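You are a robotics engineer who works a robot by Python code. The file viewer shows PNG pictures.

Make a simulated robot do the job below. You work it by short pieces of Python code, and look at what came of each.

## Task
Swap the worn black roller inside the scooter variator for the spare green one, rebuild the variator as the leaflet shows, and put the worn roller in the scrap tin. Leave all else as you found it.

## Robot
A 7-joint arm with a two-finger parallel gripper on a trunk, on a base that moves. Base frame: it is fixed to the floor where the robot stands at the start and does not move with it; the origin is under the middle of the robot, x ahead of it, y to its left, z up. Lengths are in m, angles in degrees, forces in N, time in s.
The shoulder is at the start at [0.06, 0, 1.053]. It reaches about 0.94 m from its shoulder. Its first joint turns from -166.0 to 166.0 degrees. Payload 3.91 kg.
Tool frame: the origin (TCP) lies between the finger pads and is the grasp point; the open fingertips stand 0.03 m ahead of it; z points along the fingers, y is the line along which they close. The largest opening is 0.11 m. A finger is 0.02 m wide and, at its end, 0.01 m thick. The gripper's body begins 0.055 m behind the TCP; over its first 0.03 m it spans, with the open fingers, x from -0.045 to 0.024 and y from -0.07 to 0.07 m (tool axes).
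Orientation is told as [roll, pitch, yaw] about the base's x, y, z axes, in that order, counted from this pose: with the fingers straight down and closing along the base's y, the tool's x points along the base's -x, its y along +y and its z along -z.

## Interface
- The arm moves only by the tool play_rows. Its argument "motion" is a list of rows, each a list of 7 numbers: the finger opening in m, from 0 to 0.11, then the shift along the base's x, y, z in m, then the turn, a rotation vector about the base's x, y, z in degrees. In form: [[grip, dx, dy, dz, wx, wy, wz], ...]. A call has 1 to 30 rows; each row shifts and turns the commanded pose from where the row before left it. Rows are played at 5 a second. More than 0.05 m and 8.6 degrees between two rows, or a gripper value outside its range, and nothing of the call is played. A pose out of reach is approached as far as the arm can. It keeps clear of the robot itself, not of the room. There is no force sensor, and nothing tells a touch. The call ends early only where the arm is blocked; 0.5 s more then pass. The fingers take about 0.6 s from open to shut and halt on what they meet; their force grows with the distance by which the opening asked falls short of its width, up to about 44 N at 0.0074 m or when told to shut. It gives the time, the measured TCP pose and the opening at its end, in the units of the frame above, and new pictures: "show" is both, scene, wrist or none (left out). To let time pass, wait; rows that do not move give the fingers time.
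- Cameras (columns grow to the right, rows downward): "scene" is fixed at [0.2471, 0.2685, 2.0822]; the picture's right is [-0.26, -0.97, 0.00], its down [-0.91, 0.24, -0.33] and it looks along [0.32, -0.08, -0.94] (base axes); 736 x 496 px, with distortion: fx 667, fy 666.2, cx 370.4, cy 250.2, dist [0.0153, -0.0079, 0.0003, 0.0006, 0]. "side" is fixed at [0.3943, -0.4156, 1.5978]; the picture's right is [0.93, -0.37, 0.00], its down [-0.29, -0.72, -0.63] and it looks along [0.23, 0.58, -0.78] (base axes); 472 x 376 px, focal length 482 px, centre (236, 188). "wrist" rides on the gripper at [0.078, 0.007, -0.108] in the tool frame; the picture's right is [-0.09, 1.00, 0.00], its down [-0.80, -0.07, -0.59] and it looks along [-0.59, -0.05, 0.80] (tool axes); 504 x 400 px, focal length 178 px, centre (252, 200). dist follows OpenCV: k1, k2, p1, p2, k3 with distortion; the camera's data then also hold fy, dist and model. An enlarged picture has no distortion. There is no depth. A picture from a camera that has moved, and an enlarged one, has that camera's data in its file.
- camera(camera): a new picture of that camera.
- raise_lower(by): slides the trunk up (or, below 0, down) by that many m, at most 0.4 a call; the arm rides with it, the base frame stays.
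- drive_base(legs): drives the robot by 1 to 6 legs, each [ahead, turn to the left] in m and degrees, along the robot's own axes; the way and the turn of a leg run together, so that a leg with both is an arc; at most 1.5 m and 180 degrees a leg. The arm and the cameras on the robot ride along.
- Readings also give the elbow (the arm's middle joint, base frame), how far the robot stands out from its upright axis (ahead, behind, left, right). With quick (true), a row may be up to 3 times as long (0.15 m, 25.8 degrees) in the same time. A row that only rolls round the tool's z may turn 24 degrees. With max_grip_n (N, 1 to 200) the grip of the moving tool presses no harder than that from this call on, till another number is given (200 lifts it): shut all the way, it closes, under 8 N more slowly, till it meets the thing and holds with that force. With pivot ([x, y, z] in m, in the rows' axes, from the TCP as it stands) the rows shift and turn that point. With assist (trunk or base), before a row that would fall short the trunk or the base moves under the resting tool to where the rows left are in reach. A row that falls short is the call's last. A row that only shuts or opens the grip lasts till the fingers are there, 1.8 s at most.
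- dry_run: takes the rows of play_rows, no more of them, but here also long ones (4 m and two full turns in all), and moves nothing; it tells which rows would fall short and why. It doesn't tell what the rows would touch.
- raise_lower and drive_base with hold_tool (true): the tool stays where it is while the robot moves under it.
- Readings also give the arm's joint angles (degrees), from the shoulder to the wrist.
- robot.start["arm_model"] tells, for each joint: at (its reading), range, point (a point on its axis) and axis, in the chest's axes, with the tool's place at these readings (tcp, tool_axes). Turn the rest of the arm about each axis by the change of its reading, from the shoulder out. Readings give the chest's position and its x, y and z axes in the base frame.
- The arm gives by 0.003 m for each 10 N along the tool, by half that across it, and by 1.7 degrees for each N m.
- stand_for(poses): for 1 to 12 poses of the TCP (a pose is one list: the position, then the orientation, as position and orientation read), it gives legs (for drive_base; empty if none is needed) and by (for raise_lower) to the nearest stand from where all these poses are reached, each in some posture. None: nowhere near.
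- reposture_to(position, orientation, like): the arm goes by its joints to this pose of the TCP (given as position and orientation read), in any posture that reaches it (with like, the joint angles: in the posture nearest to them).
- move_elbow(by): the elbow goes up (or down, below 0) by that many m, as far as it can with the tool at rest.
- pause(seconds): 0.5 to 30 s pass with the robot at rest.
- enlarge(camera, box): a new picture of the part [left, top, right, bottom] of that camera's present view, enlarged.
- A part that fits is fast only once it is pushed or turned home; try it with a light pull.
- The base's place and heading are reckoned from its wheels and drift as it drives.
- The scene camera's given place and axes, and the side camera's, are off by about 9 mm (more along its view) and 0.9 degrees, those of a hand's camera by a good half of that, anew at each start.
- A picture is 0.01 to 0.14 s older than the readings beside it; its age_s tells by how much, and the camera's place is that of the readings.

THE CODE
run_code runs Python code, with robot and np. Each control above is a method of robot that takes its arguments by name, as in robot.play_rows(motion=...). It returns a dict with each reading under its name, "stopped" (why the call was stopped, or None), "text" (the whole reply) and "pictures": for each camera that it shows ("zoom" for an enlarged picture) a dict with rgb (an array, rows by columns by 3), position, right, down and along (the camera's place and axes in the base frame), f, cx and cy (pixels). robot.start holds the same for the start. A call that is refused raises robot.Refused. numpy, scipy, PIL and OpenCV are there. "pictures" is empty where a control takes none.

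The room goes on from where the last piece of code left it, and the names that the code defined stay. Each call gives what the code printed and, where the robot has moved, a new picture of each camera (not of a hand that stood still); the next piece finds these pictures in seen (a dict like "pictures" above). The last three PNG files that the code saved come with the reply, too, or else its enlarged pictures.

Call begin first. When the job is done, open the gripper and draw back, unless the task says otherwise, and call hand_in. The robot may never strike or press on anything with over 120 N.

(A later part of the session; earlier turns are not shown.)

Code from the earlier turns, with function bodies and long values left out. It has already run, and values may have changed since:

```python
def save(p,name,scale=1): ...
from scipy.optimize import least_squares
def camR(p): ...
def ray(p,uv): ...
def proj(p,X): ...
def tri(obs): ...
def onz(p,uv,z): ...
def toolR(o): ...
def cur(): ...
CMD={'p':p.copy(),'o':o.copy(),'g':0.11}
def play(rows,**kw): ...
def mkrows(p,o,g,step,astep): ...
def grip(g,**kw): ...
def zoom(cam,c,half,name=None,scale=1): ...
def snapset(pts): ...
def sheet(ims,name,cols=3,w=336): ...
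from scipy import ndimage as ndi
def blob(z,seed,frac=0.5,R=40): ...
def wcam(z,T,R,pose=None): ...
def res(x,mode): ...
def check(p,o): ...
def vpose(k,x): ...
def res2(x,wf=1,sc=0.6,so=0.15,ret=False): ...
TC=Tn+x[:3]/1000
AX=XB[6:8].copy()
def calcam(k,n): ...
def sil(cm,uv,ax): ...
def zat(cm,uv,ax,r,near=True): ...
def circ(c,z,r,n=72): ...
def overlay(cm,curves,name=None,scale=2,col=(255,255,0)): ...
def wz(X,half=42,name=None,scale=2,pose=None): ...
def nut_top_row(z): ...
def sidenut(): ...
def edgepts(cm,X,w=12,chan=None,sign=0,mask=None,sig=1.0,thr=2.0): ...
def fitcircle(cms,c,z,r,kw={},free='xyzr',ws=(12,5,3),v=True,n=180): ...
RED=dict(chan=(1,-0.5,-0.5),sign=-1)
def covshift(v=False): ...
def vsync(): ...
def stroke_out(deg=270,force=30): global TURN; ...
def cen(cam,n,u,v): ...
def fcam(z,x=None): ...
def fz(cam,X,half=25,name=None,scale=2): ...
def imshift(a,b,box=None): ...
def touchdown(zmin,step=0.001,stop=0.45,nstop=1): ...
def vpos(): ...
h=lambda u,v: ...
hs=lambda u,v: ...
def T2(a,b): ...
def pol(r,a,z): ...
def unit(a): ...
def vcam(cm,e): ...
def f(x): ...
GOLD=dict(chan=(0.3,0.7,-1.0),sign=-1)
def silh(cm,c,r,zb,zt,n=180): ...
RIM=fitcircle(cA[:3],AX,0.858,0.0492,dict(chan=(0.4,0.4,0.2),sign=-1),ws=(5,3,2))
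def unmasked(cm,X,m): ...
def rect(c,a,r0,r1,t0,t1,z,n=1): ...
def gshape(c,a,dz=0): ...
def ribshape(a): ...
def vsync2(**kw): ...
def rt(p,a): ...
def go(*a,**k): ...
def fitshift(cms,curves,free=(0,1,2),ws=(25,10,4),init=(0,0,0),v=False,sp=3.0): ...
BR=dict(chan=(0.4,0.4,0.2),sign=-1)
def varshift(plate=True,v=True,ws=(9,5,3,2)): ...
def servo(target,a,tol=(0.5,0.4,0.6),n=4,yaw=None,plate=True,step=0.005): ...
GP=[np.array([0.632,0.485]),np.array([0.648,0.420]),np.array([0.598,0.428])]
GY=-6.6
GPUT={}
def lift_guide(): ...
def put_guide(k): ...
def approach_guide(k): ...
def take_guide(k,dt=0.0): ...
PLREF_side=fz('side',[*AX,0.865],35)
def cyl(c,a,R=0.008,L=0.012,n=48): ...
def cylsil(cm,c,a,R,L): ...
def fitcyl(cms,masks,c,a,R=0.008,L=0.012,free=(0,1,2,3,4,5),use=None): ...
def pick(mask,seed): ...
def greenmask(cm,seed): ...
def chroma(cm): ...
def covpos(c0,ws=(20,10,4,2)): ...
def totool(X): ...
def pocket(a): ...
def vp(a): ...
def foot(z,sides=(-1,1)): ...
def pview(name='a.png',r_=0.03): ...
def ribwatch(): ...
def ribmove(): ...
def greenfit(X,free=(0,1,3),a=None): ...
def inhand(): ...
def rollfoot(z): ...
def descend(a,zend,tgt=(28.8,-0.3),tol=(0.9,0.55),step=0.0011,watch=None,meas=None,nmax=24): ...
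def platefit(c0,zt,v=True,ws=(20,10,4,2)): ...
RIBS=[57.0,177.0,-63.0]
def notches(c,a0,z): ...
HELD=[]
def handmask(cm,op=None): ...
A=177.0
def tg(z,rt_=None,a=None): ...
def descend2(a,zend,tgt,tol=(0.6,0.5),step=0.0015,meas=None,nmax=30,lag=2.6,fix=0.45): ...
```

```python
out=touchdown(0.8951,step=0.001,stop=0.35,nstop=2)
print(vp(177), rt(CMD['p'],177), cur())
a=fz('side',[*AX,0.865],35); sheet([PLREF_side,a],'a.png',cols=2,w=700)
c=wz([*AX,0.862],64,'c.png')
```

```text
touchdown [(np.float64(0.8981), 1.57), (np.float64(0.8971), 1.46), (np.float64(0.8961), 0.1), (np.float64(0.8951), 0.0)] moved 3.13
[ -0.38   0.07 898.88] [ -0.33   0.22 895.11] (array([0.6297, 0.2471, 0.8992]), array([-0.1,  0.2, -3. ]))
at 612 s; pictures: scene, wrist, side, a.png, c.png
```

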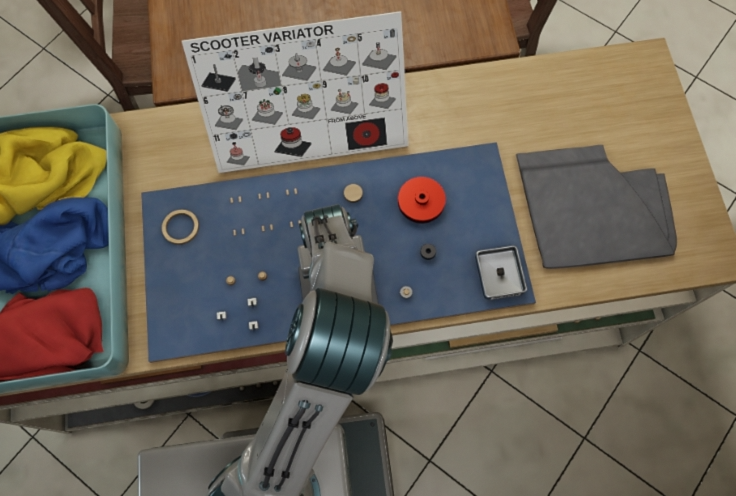

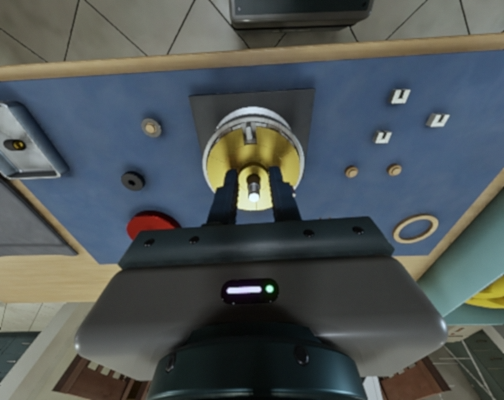

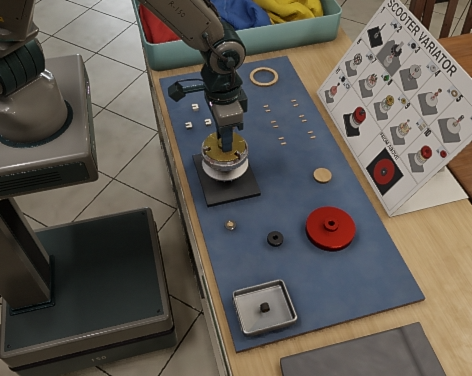

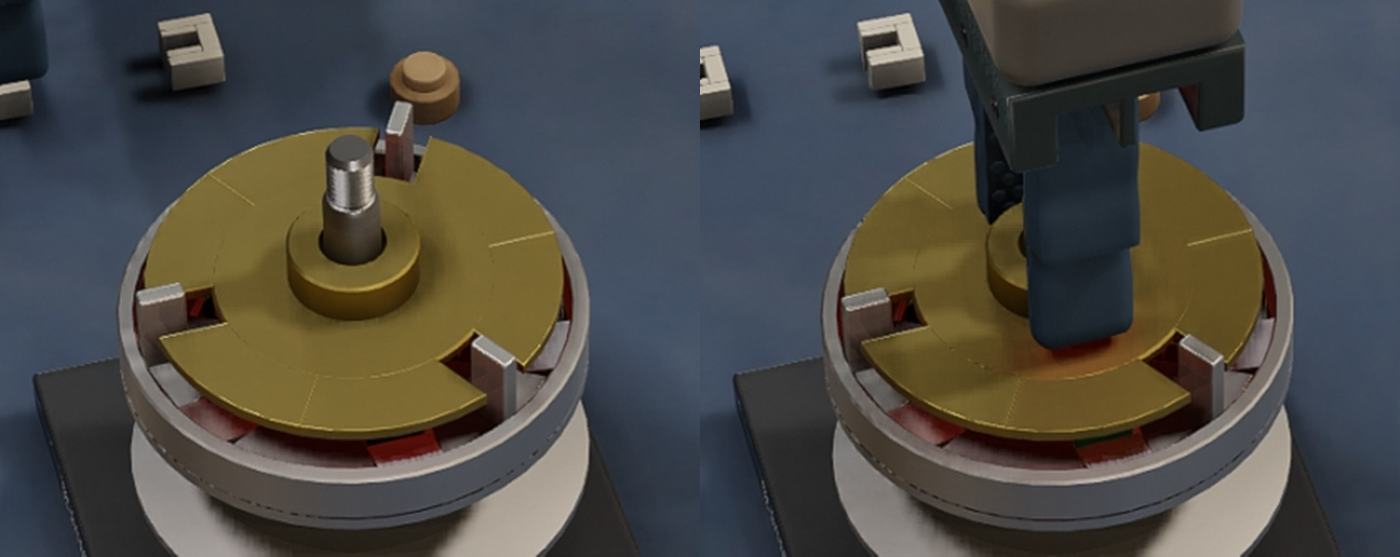

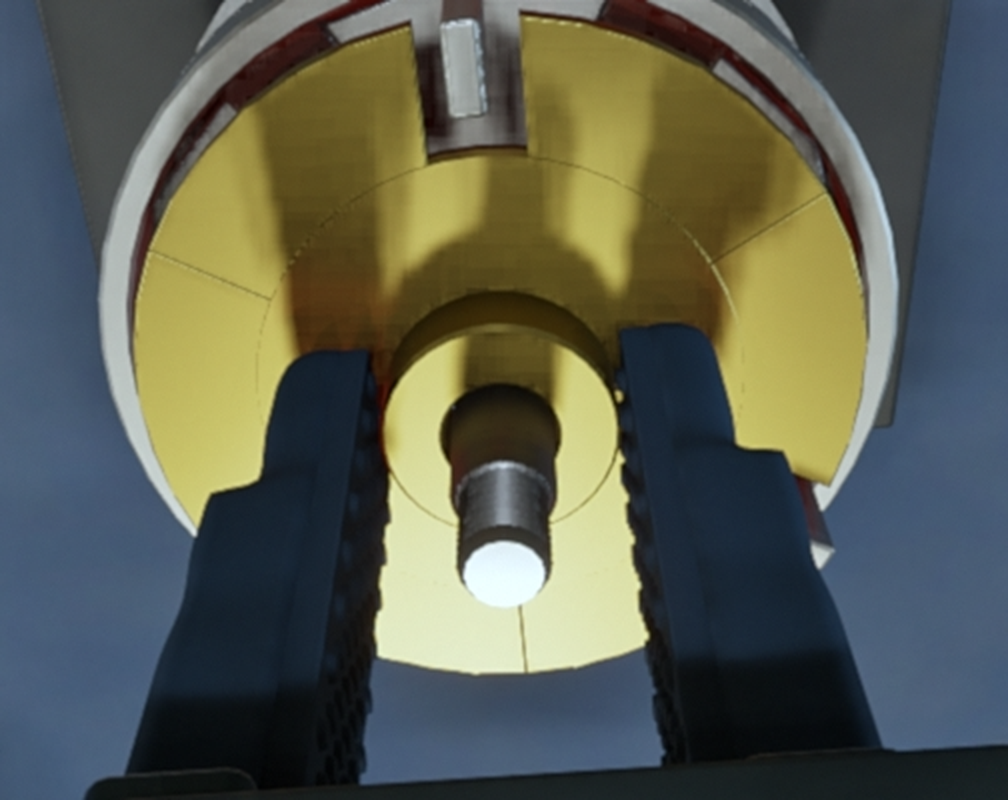

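```python
go(d=[0,0,0.002],hold=2,v=False)
grip(0.036)
HELD[:]=[]
print(vp(177), rt(CMD['p'],177))
go(d=[0,0,0.02],step=0.008,hold=2)
go([*AX,0.945],hold=3)
cm=vsync2(plate=False)
overlay(cm,notches(AX) if False else [circ(AX,0.0432,0.867,120)]+ribshape(177)+ribshape(57)+ribshape(-63),'c.png',col=(255,0,0))
a=fz('side',[*AX,0.865],35); sheet([PLREF_side,a],'a.png',cols=2,w=700)
```

```text
grip 0.036 -> 0.0364 err mm [0.8 1.6 2. ] None
[ -0.74  -0.79 898.37] [ -0.33   0.22 897.11]
cmd [0.6291 0.246  0.9171] [ 0.  0. -3.] err mm [-0.9  1.7  1.1] [-0.1  0.2  0. ] open 0.0364 j7 0.6
cmd [0.6288 0.2463 0.945 ] [ 0.  0. -3.] err mm [0.1 2.4 2.2] [-0.2  0.2  0. ] open 0.0364 j7 -1.7
fit shift mm [ 0.02 -1.37 -2.78] inl 161 / 168
at 616 s; pictures: scene, wrist, side, c.png, a.png
```

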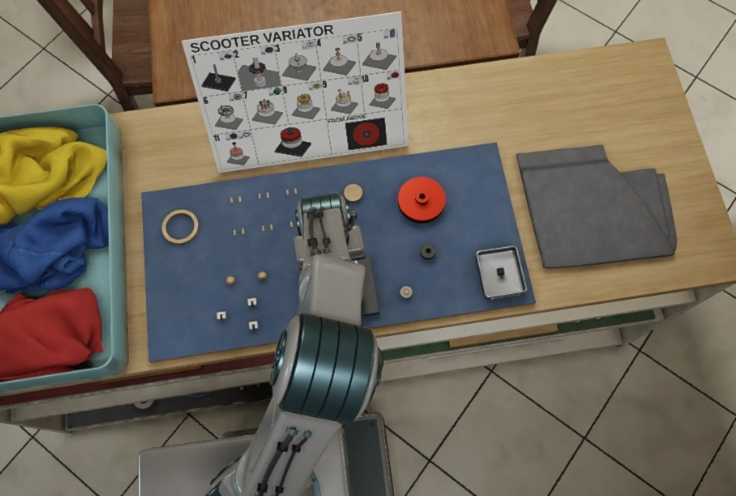

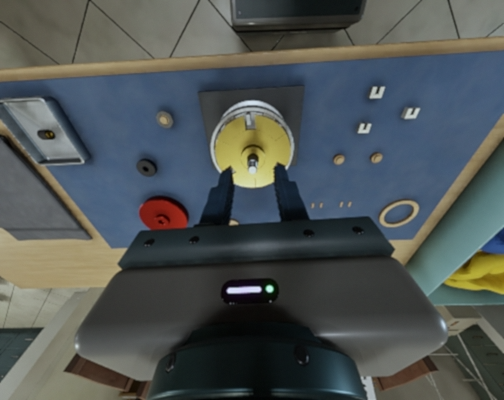

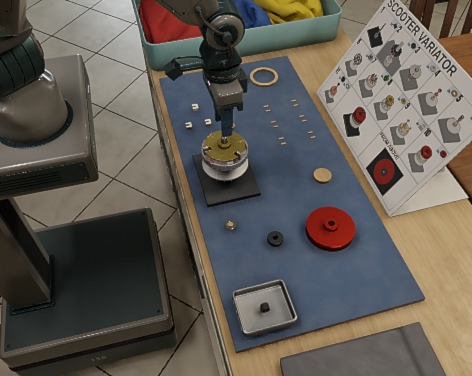

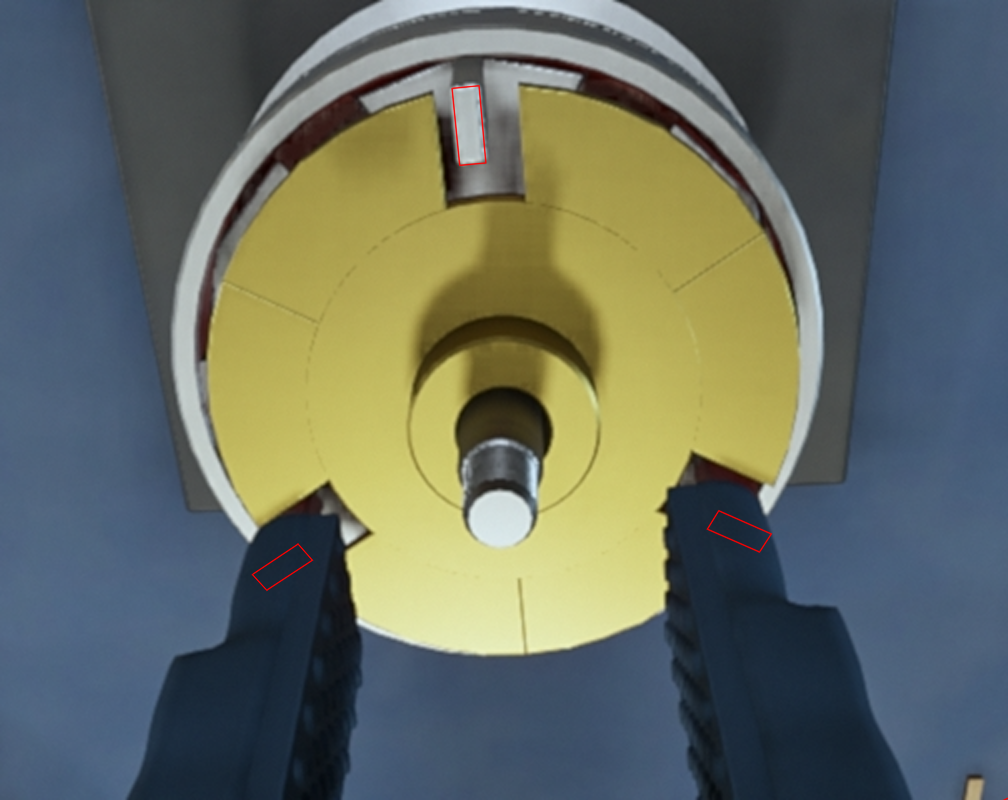

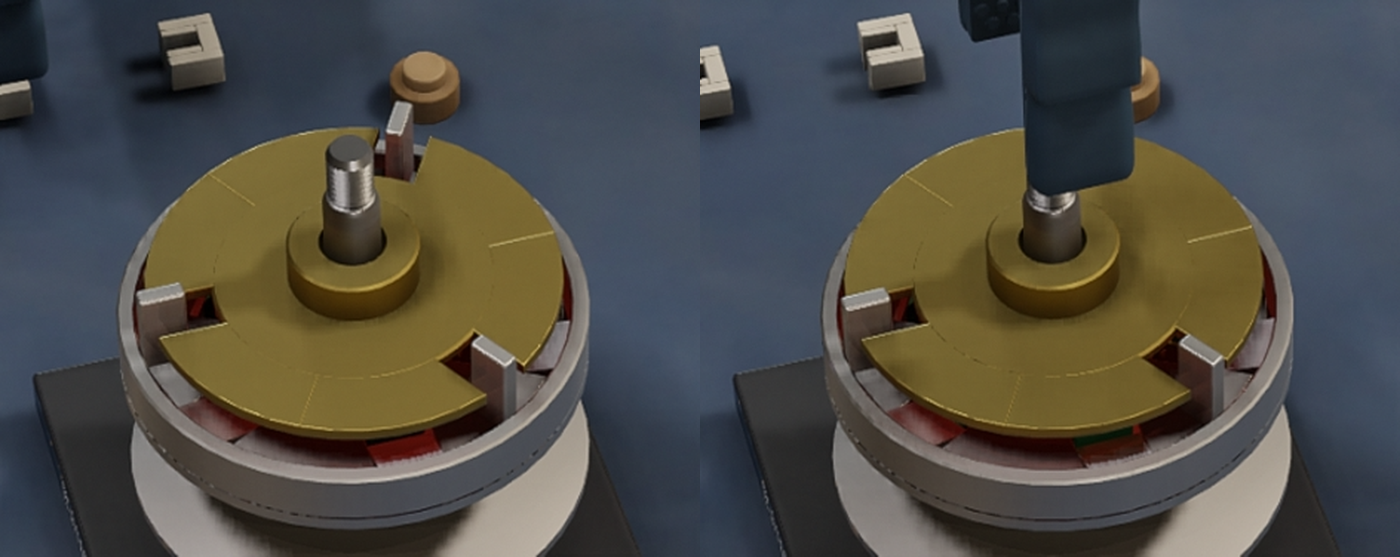

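```python
print(GOLD,BR,RED)
RV={}
for k in (1,):
    a=RIBS[k]; yaw=a-180 if a>0 else a+180
    go([CMD['p'][0],CMD['p'][1],0.958],v=False); go(pol(0.0369,a,0.958),yaw=yaw,g=0.028,v=False); go(pol(0.0369,a,0.925),hold=3); vsync2(plate=False)
    cm=wz(pol(0.037,a,0.870),25); RV[k]=cm; overlay(cm,ribshape(a)+notches(AX,177,0.8671),'a.png',col=(255,0,0))
print(GPUT.keys(), {k:(type(v), v.keys() if isinstance(v,dict) else len(v)) for k,v in GPUT.items()})
```

```text
{'chan': (0.3, 0.7, -1.0), 'sign': -1} {'chan': (0.4, 0.4, 0.2), 'sign': -1} {'chan': (1, -0.5, -0.5), 'sign': -1}
cmd [0.5919 0.2482 0.925 ] [ 0.  0. -3.] err mm [-1.9  1.4 -0.7] [-0.1  0.3  0. ] open 0.0284 j7 -3.0
fit shift mm [-0.64  0.46  4.06] inl 101 / 107
dict_keys([0, 1, 2]) {0: (<class 'tuple'>, 3), 1: (<class 'tuple'>, 3), 2: (<class 'tuple'>, 3)}
at 618 s; pictures: scene, wrist, side, a.png
```

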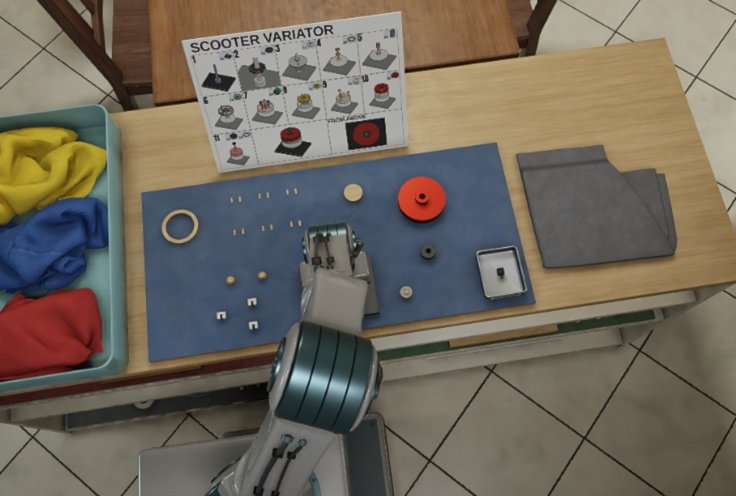

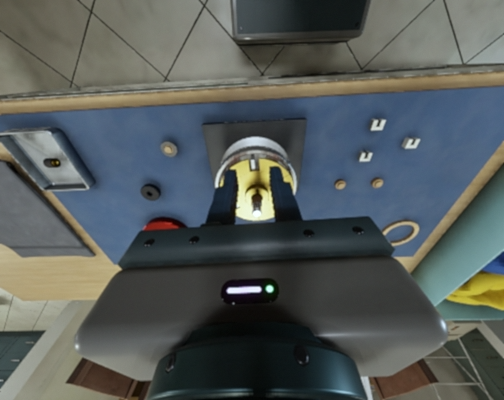

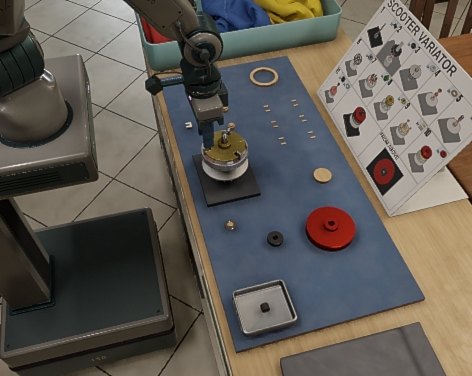

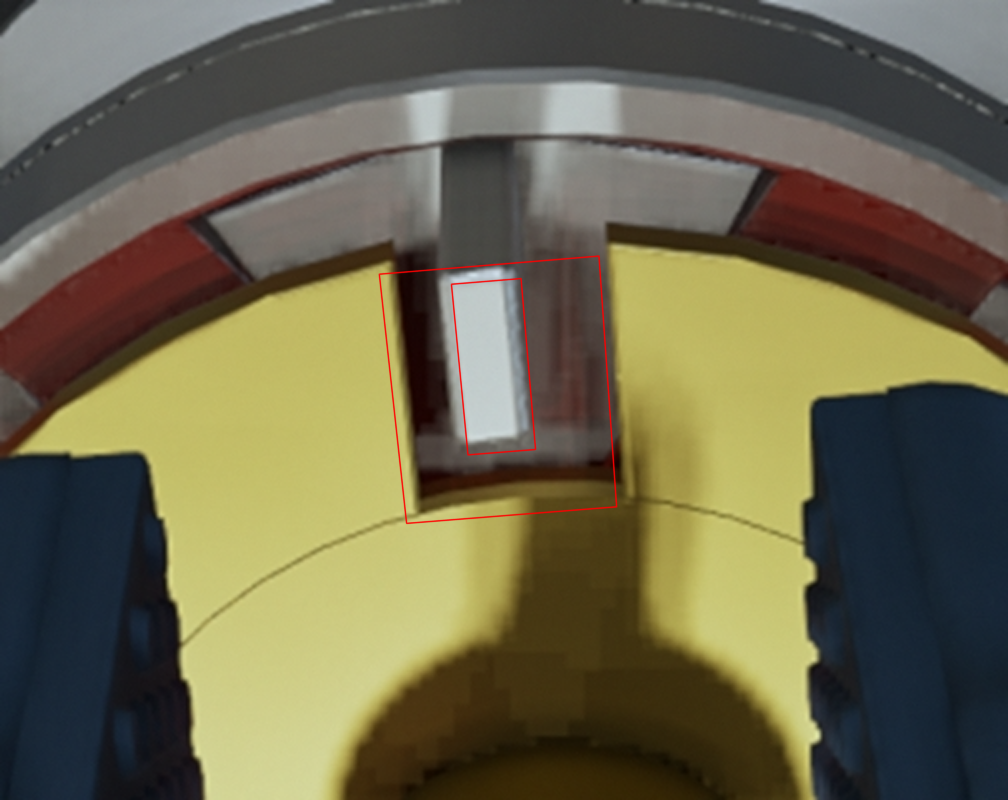

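```python
for k in GPUT: print(k,[ (x if not isinstance(x,dict) else list(x.keys())) for x in GPUT[k]])
CMD['p']=0.5*(CMD['p']+cur()[0]) if abs(CMD['p'][2]-cur()[0][2])>0.002 else CMD['p']
print(CMD,cur())
go([CMD['p'][0],CMD['p'][1],0.958],v=False)
go([*GP[2][:2],0.958],yaw=GY,v=False)
go([*GP[2][:2],0.83],hold=3)
cm=wz([*GP[2][:2],0.772],25,'a.png')
ims=[]
for k in GPUT:
    ims+= [x for x in GPUT[k] if isinstance(x,dict)]
sheet(ims,'b.png',cols=2,w=504)
```

```text
0 [array([0.632 , 0.485 , 0.7985]), array([0.6326, 0.4863, 0.7986]), ['rgb', 'position', 'right', 'down', 'along', 'f', 'cx', 'cy', 'cmd', 'meas']]
1 [array([0.648, 0.42 , 0.797]), array([0.646 , 0.4215, 0.7977]), ['rgb', 'position', 'right', 'down', 'along', 'f', 'cx', 'cy', 'cmd', 'meas']]
2 [array([0.598, 0.428, 0.797]), array([0.6001, 0.4269, 0.7966]), ['rgb', 'position', 'right', 'down', 'along', 'f', 'cx', 'cy', 'cmd', 'meas']]
{'p': array([0.5913, 0.2487, 0.9226]), 'o': array([ 0.,  0., -3.]), 'g': 0.028} (array([0.59  , 0.2496, 0.9243]), array([-0.1,  0.3, -3. ]))
cmd [0.598 0.428 0.83 ] [ 0.   0.  -6.6] err mm [ 0.1 -0.2  3. ] [ 0.1  0.1 -0.1] open 0.0284 j7 47.7
at 622 s; pictures: scene, wrist, side, a.png, b.png
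```

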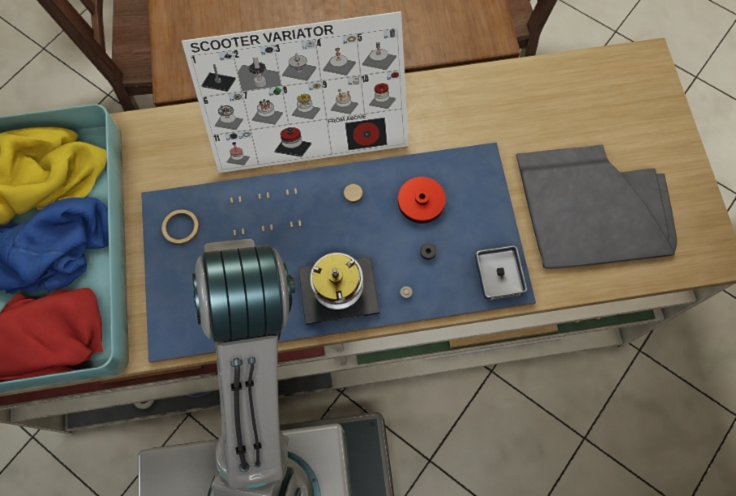

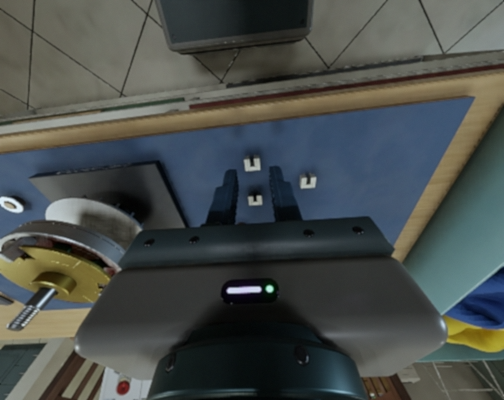

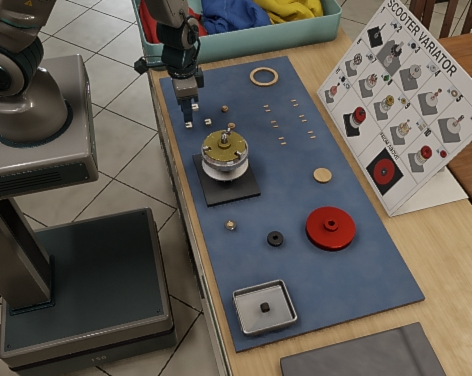

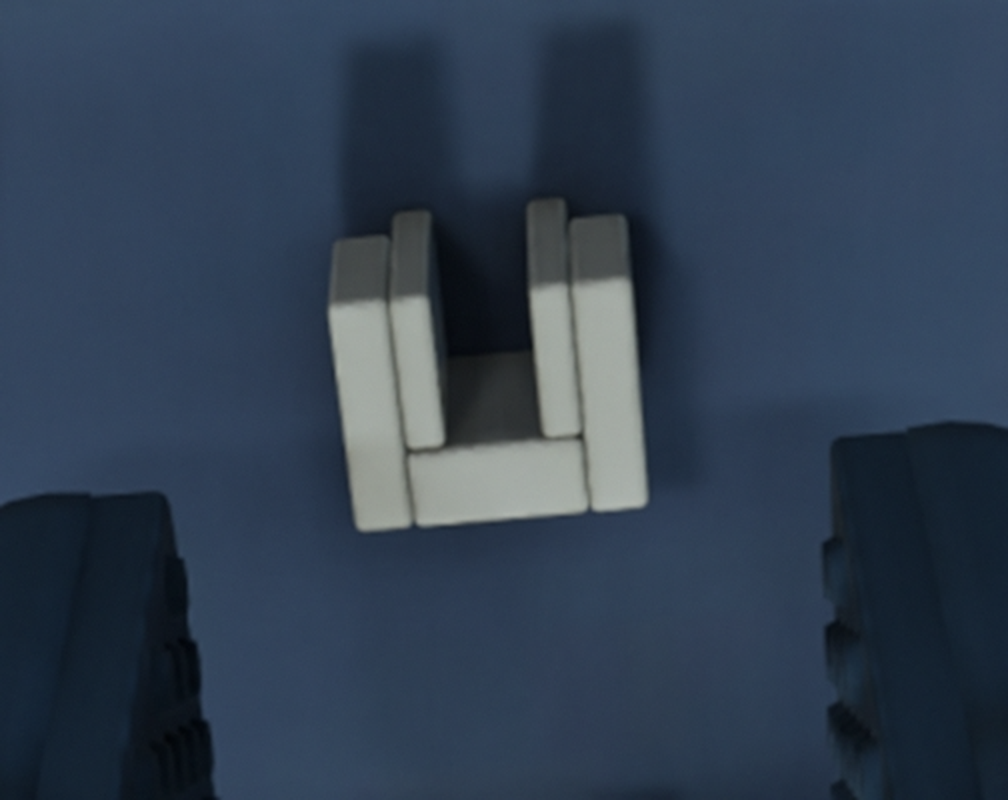

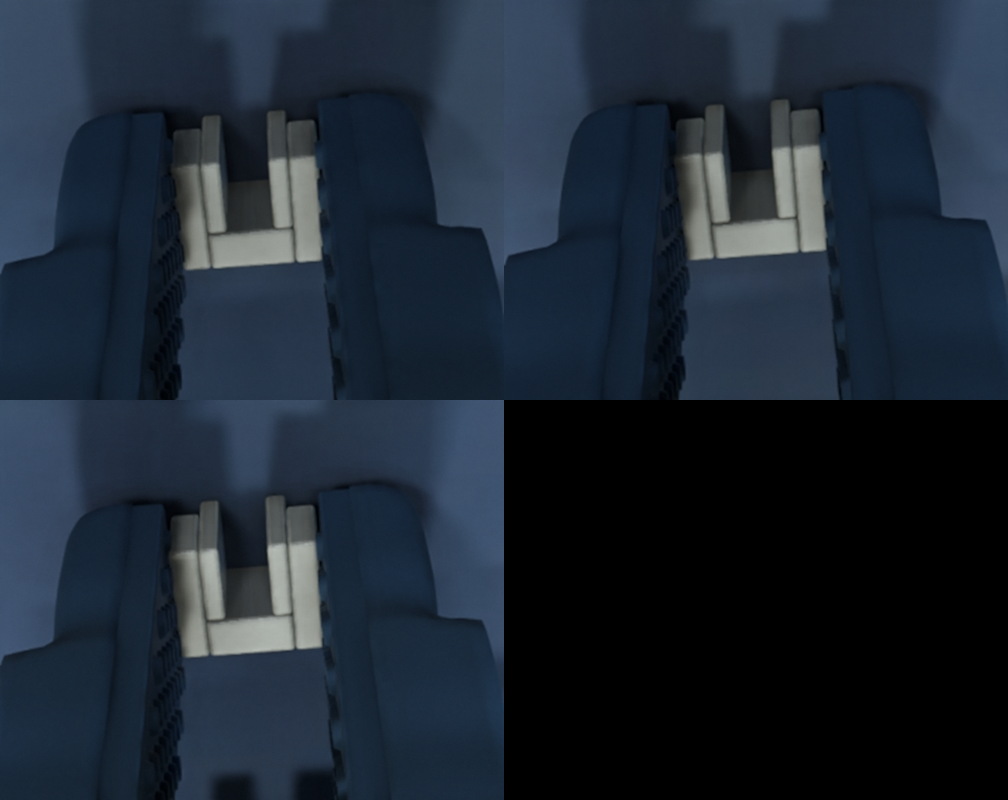

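```python
def gsegs(c,a,n=10,front=True):
    "edge segments of a guide with top centre c (3D), slot opening toward angle a"
    u,t=unit(a),unit(a+90); P=lambda r,tt,z: np.array(c)+(r*u+tt*t+np.array([0,0,z]))/1000
    S=[((-5.8,7.8,0),(5.8,7.8,0)),((-5.8,-7.8,0),(5.8,-7.8,0)),((-6.5,-7,0),(-6.5,7,0)),((-2.1,-2,0),(-2.1,2,0)),
       ((6.45,5.2,0),(6.45,7.3,0)),((6.45,-5.2,0),(6.45,-7.3,0))]
    if front: S+=[((6.45,5.2,-8.2),(6.45,7.3,-8.2)),((6.45,-5.2,-8.2),(6.45,-7.3,-8.2)),((6.45,3,-11.5),(6.45,4.3,-11.5)),((6.45,-3,-11.5),(6.45,-4.3,-11.5))]
    return [np.linspace(P(*p),P(*q),n if i<3 else 4) for i,(p,q) in enumerate(S)]
def gfit(cm,c,a,ws=(12,6,3),use=None,v=True,name=None,segs=gsegs):
    x=np.array([*np.array(c)*1000,a],float); x0=x.copy()
    for w in ws:
        S=segs(x[:3]/1000,x[3]); data=[]
        for j,X in enumerate(S):
            if use is not None and j not in use: continue
            i,q,n=edgepts(cm,X,w=w,chan=(0.5,0.4,0.1),thr=2)
            if len(i): data.append((j,i,q,n))
        fs=max(0.7,w/6)
        def g(x):
            S=segs(x[:3]/1000,x[3]); return np.concatenate([np.sum((proj(cm,S[j][i])-q)*n,1) for j,i,q,n in data])
        f=lambda x: np.concatenate([(lambda r: np.sign(r)*np.sqrt(np.log1p((r/fs)**2)))(g(x)),(x-x0)/5])
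        x=least_squares(f,x).x
    r=g(x)
    if v: print('guide',np.round(x,2),'rms',round(float(np.sqrt(np.mean(r**2))),2),'n',len(r))
    if name: overlay(cm,segs(x[:3]/1000,x[3]),name,col=(255,0,0))
    return x[:3]/1000,x[3]
def gmat(p0,half=25,name=None,a=None):
    "find guide on mat near p0"
    a=GY+180 if a is None else a
    cm=wz([*p0[:2],0.772],half); im=cm['rgb'].astype(float); m=(im[...,0]>im[...,2]*0.9)&(im[...,0]>70)
    lab,n=ndi.label(ndi.binary_opening(m,iterations=2)); cs=ndi.center_of_mass(m,lab,range(1,n+1)); ar=ndi.sum(m,lab,range(1,n+1))
    j=int(np.argmax(ar)); c=onz(cm,(cs[j][1],cs[j][0]),0.7745); c=c-0.0015*unit(a)
    return gfit(cm,c,a,ws=(20,12,6,3),name=name)+(cm,)
c,ga,cm=gmat(GP[2],name='a.png'); print(c-CMD['p'])
# in-hand reference
for k in range(3):
    im=GPUT[k][2]; cc,aa=gfit(im,GPUT[k][0]+[0,0,0.8753-0.9004],GY+180,use=[2,3,4,5,6,7,8,9],name='b.png'); print((cc-GPUT[k][0])*1000)
```

```text
guide [597.74 426.92 773.31 173.78] rms 0.47 n 58
[-0.0003 -0.0011 -0.0567]
guide [632.05 485.01 774.57 173.34] rms 0.82 n 38
[  0.0509   0.007  -23.933 ]
guide [646.92 420.14 774.53 173.28] rms 0.73 n 38
[ -1.0824   0.1428 -22.4708]
guide [596.55 428.18 774.52 173.5 ] rms 0.79 n 38
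[ -1.4545   0.1818 -22.4776]
at 622 s; pictures: a.png, b.png
```

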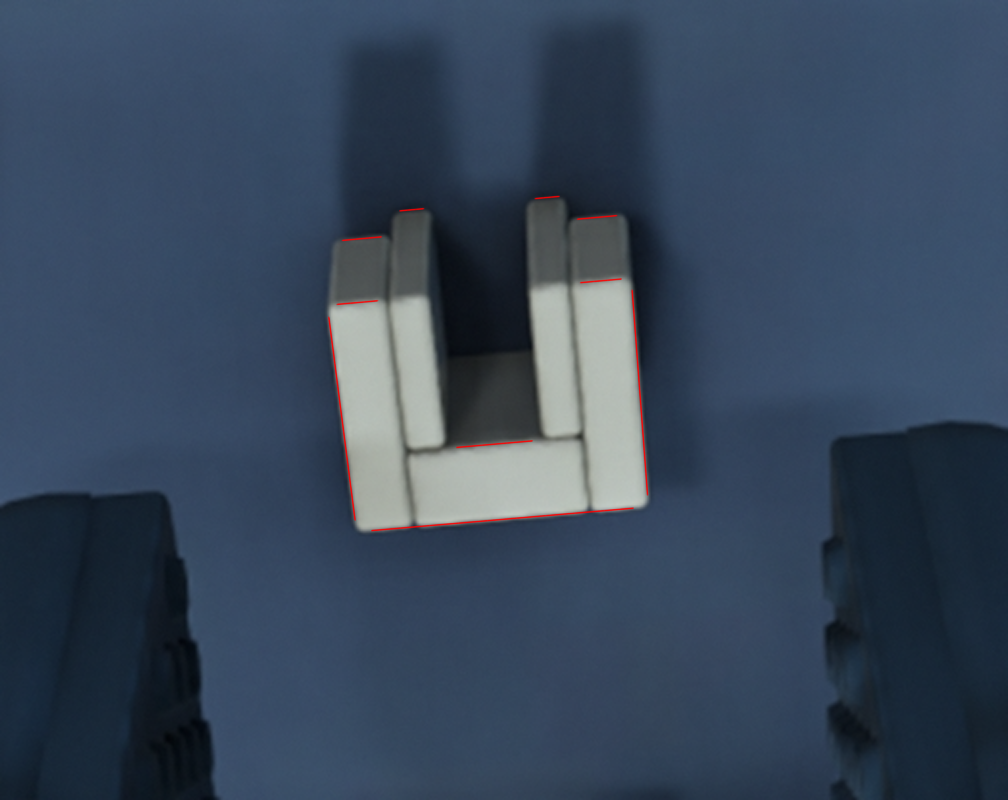

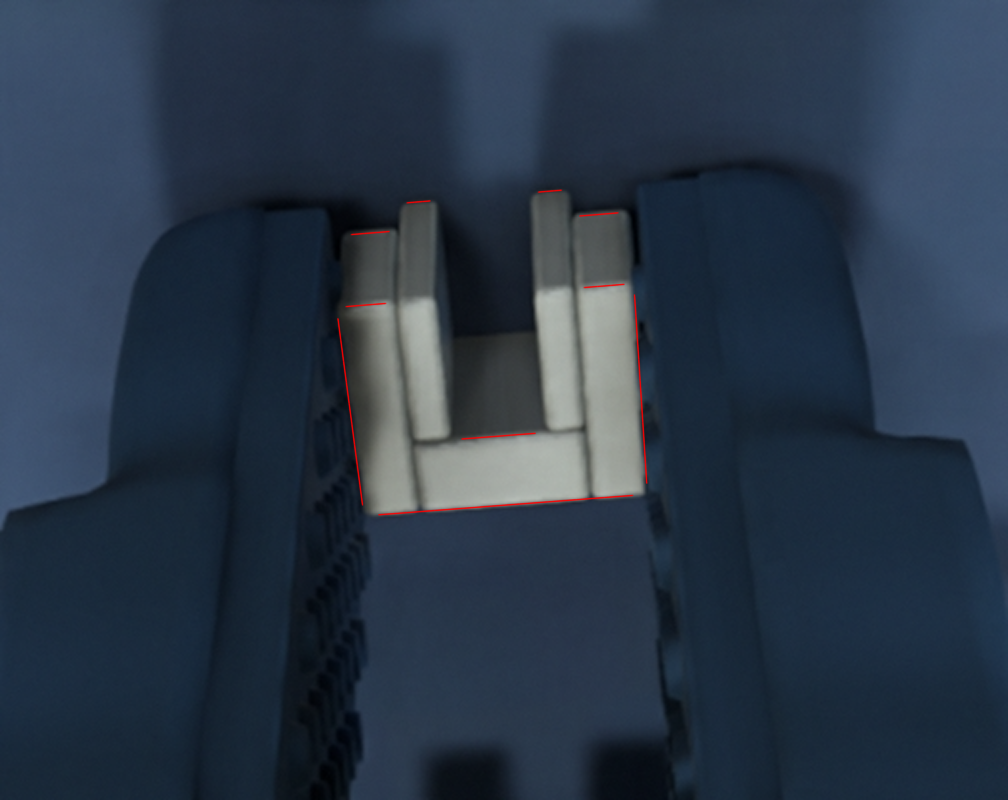

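```python
GZ=0.0248
def gservo(c,h,tol=(0.6,0.4,0.7),n=5):
    a=GY+180
    for i in range(n):
        go(c+[0,0,h],step=0.006,hold=3,v=False)
        cm=wz(c-[0,0,0.002],25); c2,ga=gfit(cm,c,a,ws=(20,12,6,3),v=False)
        e=(CMD['p']-c2-[0,0,h])*1000; e=np.array([e@unit(a),e@unit(a+90),e[2]]); print('  h',h,'err r,t,z',np.round(e,2),'ang',round(ga,1))
        c=c2
        if np.all(abs(e)<=tol): break
    return c,cm
c,cm=gservo(c,0.04,tol=(1,1,1.5),n=2)
c,cm=gservo(c,GZ)
overlay(cm,gsegs(c,GY+180),'a.png',col=(255,0,0))
```

```text
h 0.04 err r,t,z [-0.23  1.23 -0.97] ang 173.7
  h 0.04 err r,t,z [-0.33  0.59  0.39] ang 173.8
  h 0.0248 err r,t,z [-0.22 -1.03  0.33] ang 173.9
  h 0.0248 err r,t,z [0.02 0.29 0.39] ang 173.9
at 626 s; pictures: scene, wrist, side, a.png
```

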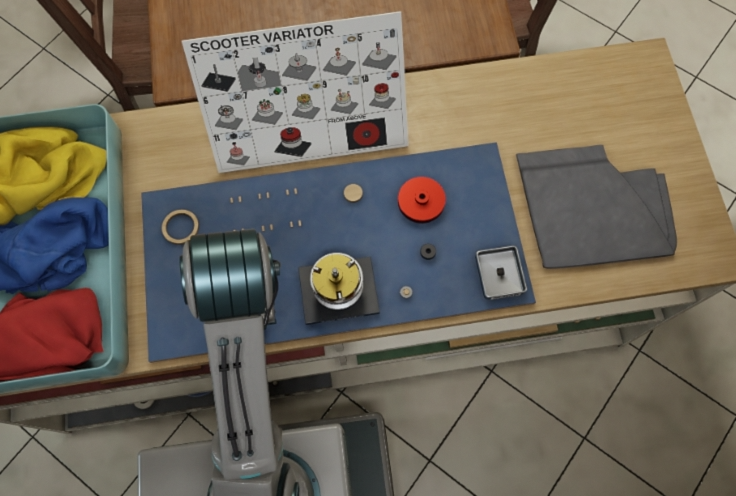

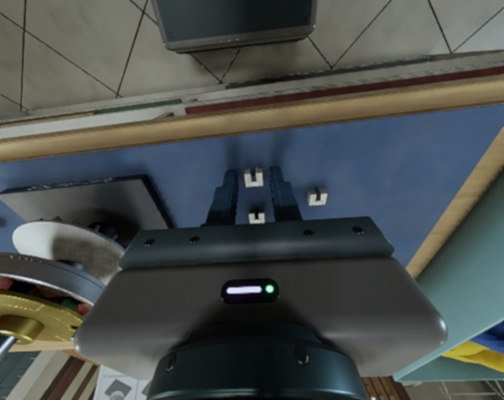

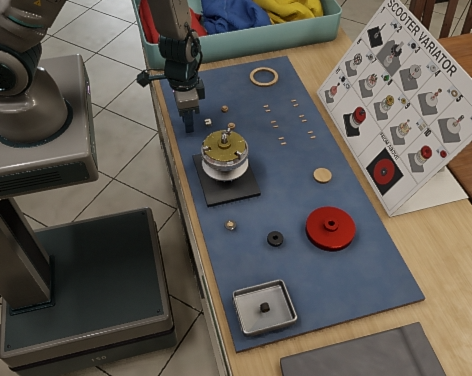

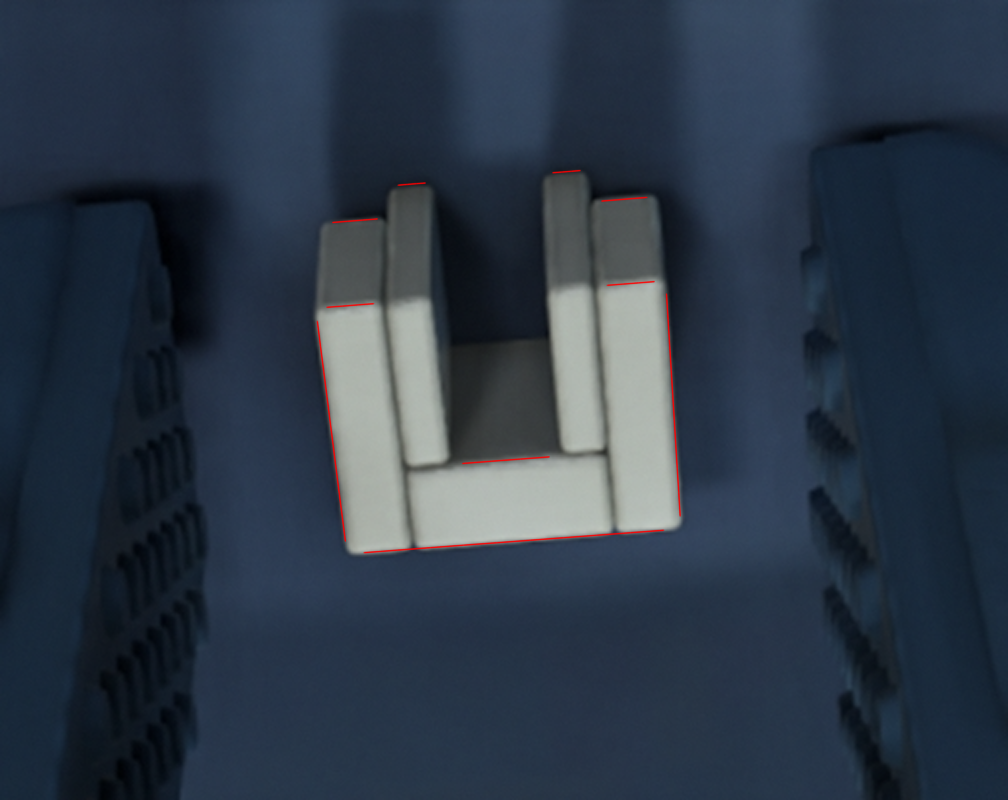

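```python
def gsegs2(c,a):
    S=gsegs(c,a); u,t=unit(a),unit(a+90); P=lambda r,tt,z: np.array(c)+(r*u+tt*t+np.array([0,0,z]))/1000
    S+= [np.linspace(P(-1.5,2.55,0),P(5.8,2.55,0),8),np.linspace(P(-1.5,-2.55,0),P(5.8,-2.55,0),8)]
    return S
def inhand(name=None,ws=(6,3)):
    a=CMD['o'][2]+180; c0=CMD['p']-[0,0,GZ]
    cm=wz(c0-[0,0,0.002],25); c,ga=gfit(cm,c0,a,ws=ws,v=False,name=name,segs=gsegs2)
    e=(c-CMD['p'])*1000; e=np.array([e@unit(a),e@unit(a+90),e[2]]); print('in hand r,t,z',np.round(e,2),'ang',round(ga-a,1)); return e,cm
e0,_=inhand()
grip(0.0,max_grip_n=10)
e1,_=inhand()
go(d=[0,0,0.02],step=0.008,hold=2)
GH,GIM=inhand('a.png')
```

```text
in hand r,t,z [  0.07  -0.3  -25.04] ang 0.4
grip 0.0 -> 0.0155 err mm [ 0.9 -0.9  2.6] None
in hand r,t,z [ -0.39  -0.11 -25.72] ang 0.3
cmd [0.5971 0.4278 0.8184] [ 0.   0.  -6.6] err mm [ 1.7 -0.3  2.7] [ 0.1  0.1 -0.1] open 0.0155 j7 50.5
in hand r,t,z [ -0.36   0.02 -25.67] ang 0.2
at 629 s; pictures: scene, wrist, side, a.png
```

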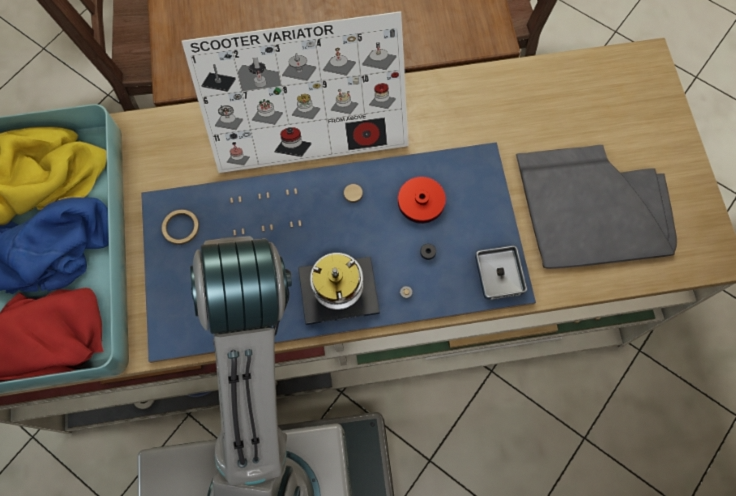

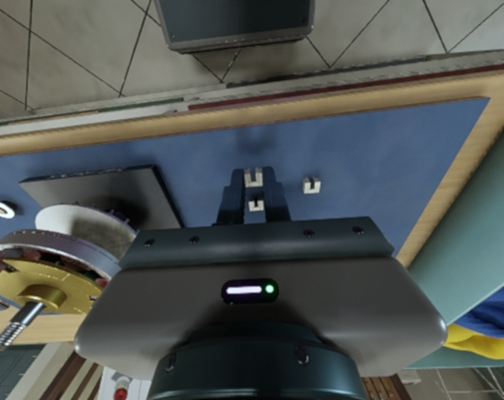

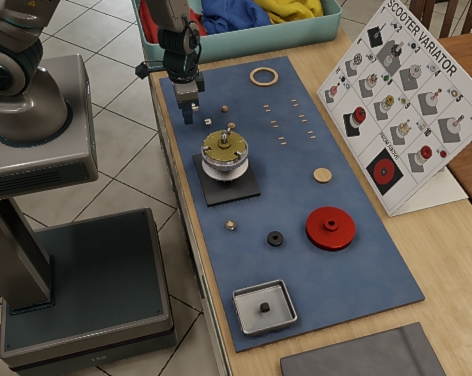

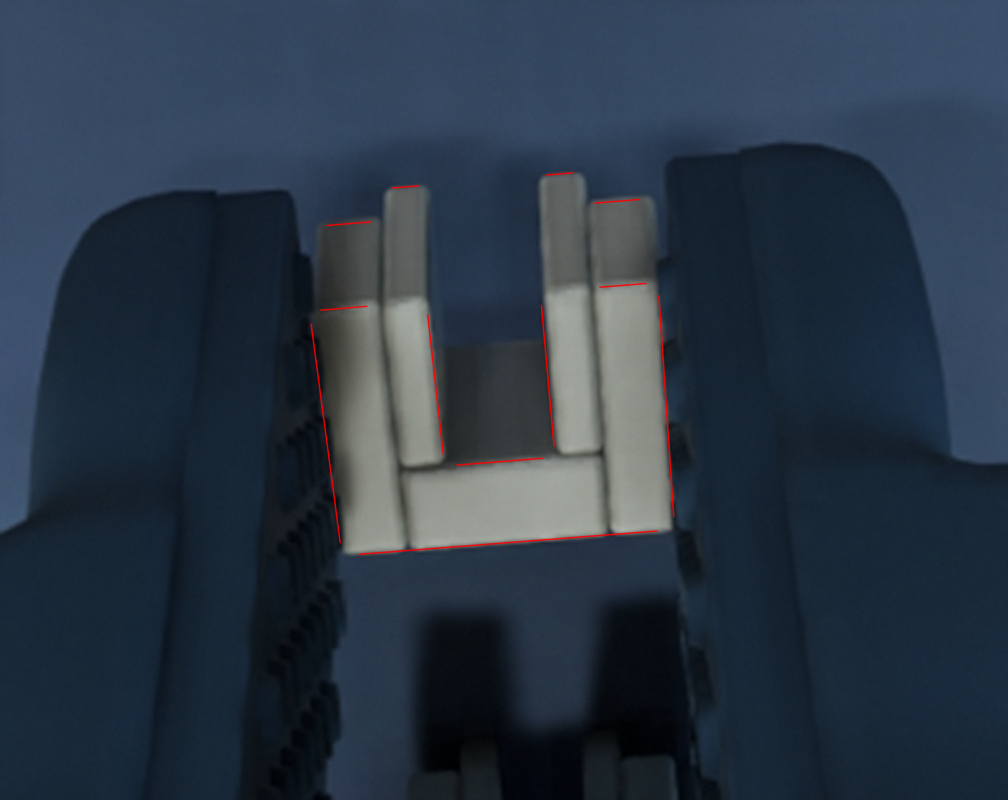

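```python
def box_tool(r0,r1,t0,t1,z0,z1):
    a=CMD['o'][2]+180
    return totool(np.array([CMD['p']+(r*unit(a)+t*unit(a+90)+np.array([0,0,z]))/1000 for r in (r0,r1) for t in (t0,t1) for z in (z0,z1)]))
HELD[:]=[box_tool(-7,7.2,-8.3,8.3,-37.2,-24.5)]
def to_rib(k,z=0.925):
    global A
    A=a=RIBS[k]; yaw=a-180 if a>0 else a+180
    go([CMD['p'][0],CMD['p'][1],0.965],v=False); go(pol(0.0369,a,0.965),yaw=yaw,v=False); go(pol(0.0369,a,0.94),hold=3); vsync2(plate=False)
    go(pol(0.0369,a,z),step=0.008,hold=3); cm=vsync2(plate=False); print(rt(CMD['p'],a)); return cm
cm=to_rib(1)
overlay(cm,[circ(RIM,RIM[2],RIM[3],120),circ(AX,0.0432,0.867,120)]+ribshape(A)+notches(AX,177,0.8671),'a.png',col=(255,0,0))
print(varshift(plate=True)[0])
s=fz('side',pol(0.03,A,0.88),30,'b.png')
```

```text
Traceback (most recent call last):
  File "code101", line 4, in <module>
    HELD[:]=[box_tool(-7,7.2,-8.3,8.3,-37.2,-24.5)]
             ~~~~~~~~^^^^^^^^^^^^^^^^^^^^^^^^^^^^^
  File "code101", line 3, in box_tool
    return totool(np.array([CMD['p']+(r*unit(a)+t*unit(a+90)+np.array([0,0,z]))/1000 for r in (r0,r1) for t in (t0,t1) for z in (z0,z1)]))
  File "code65", line 5, in totool
    def totool(X): return toolR(CMD['o']).T@(np.array(X)-CMD['p'])*1000
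                          ~~~~~~~~~~~~~~~~~^^~~~~~~~~~~~~~~~~~~~~~
ValueError: matmul: Input operand 1 has a mismatch in its core dimension 0, with gufunc signature (n?,k),(k,m?)->(n?,m?) (size 8 is different from 3)
at 629 s; pictures: none, as the robot has not moved
```

```python
def box_tool(r0,r1,t0,t1,z0,z1):
    a=CMD['o'][2]+180
    return np.array([totool(CMD['p']+(r*unit(a)+t*unit(a+90)+np.array([0,0,z]))/1000)/1000 for r in (r0,r1) for t in (t0,t1) for z in (z0,z1)])
HELD[:]=[box_tool(-7,7.2,-8.3,8.3,-37.2,-24.5)]
print(HELD[0], TC)
def to_rib(k,z=0.925):
    global A
    A=a=RIBS[k]; yaw=a-180 if a>0 else a+180
    go([CMD['p'][0],CMD['p'][1],0.965],v=False); go(pol(0.0369,a,0.965),yaw=yaw,v=False); go(pol(0.0369,a,0.94),hold=3); vsync2(plate=False)
    go(pol(0.0369,a,z),step=0.008,hold=3); cm=vsync2(plate=False); print(rt(CMD['p'],a)); return cm
cm=to_rib(1)
overlay(cm,[circ(RIM,RIM[2],RIM[3],120),circ(AX,0.0432,0.867,120)]+ribshape(A)+notches(AX,177,0.8671),'a.png',col=(255,0,0))
print(varshift(plate=True)[0])
s=fz('side',pol(0.03,A,0.88),30,'b.png')
```

```text
[[-0.007   0.0083  0.0372]
 [-0.007   0.0083  0.0245]
 [-0.007  -0.0083  0.0372]
 [-0.007  -0.0083  0.0245]
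 [ 0.0072  0.0083  0.0372]
 [ 0.0072  0.0083  0.0245]
 [ 0.0072 -0.0083  0.0372]
 [ 0.0072 -0.0083  0.0245]] [ 0.0818  0.006  -0.1161]
cmd [0.5919 0.2482 0.94  ] [ 0.  0. -3.] err mm [-1.3 -0.5  2.2] [0.  0.2 0. ] open 0.0155 j7 -5.0
fit shift mm [-1.23  1.21  0.22] inl 113 / 122
cmd [0.5919 0.2482 0.925 ] [ 0.  0. -3.] err mm [-2.2  1.   1.7] [0.  0.2 0. ] open 0.0155 j7 -2.8
fit shift mm [-0.26 -0.37 -2.36] inl 96 / 108
[ 36.66  -0.38 927.36]
fit shift mm [-0.06  0.3   2.03] inl 120 / 143
[-0.0001  0.0003  0.002 ]
at 634 s; pictures: scene, wrist, side, a.png, b.png
```

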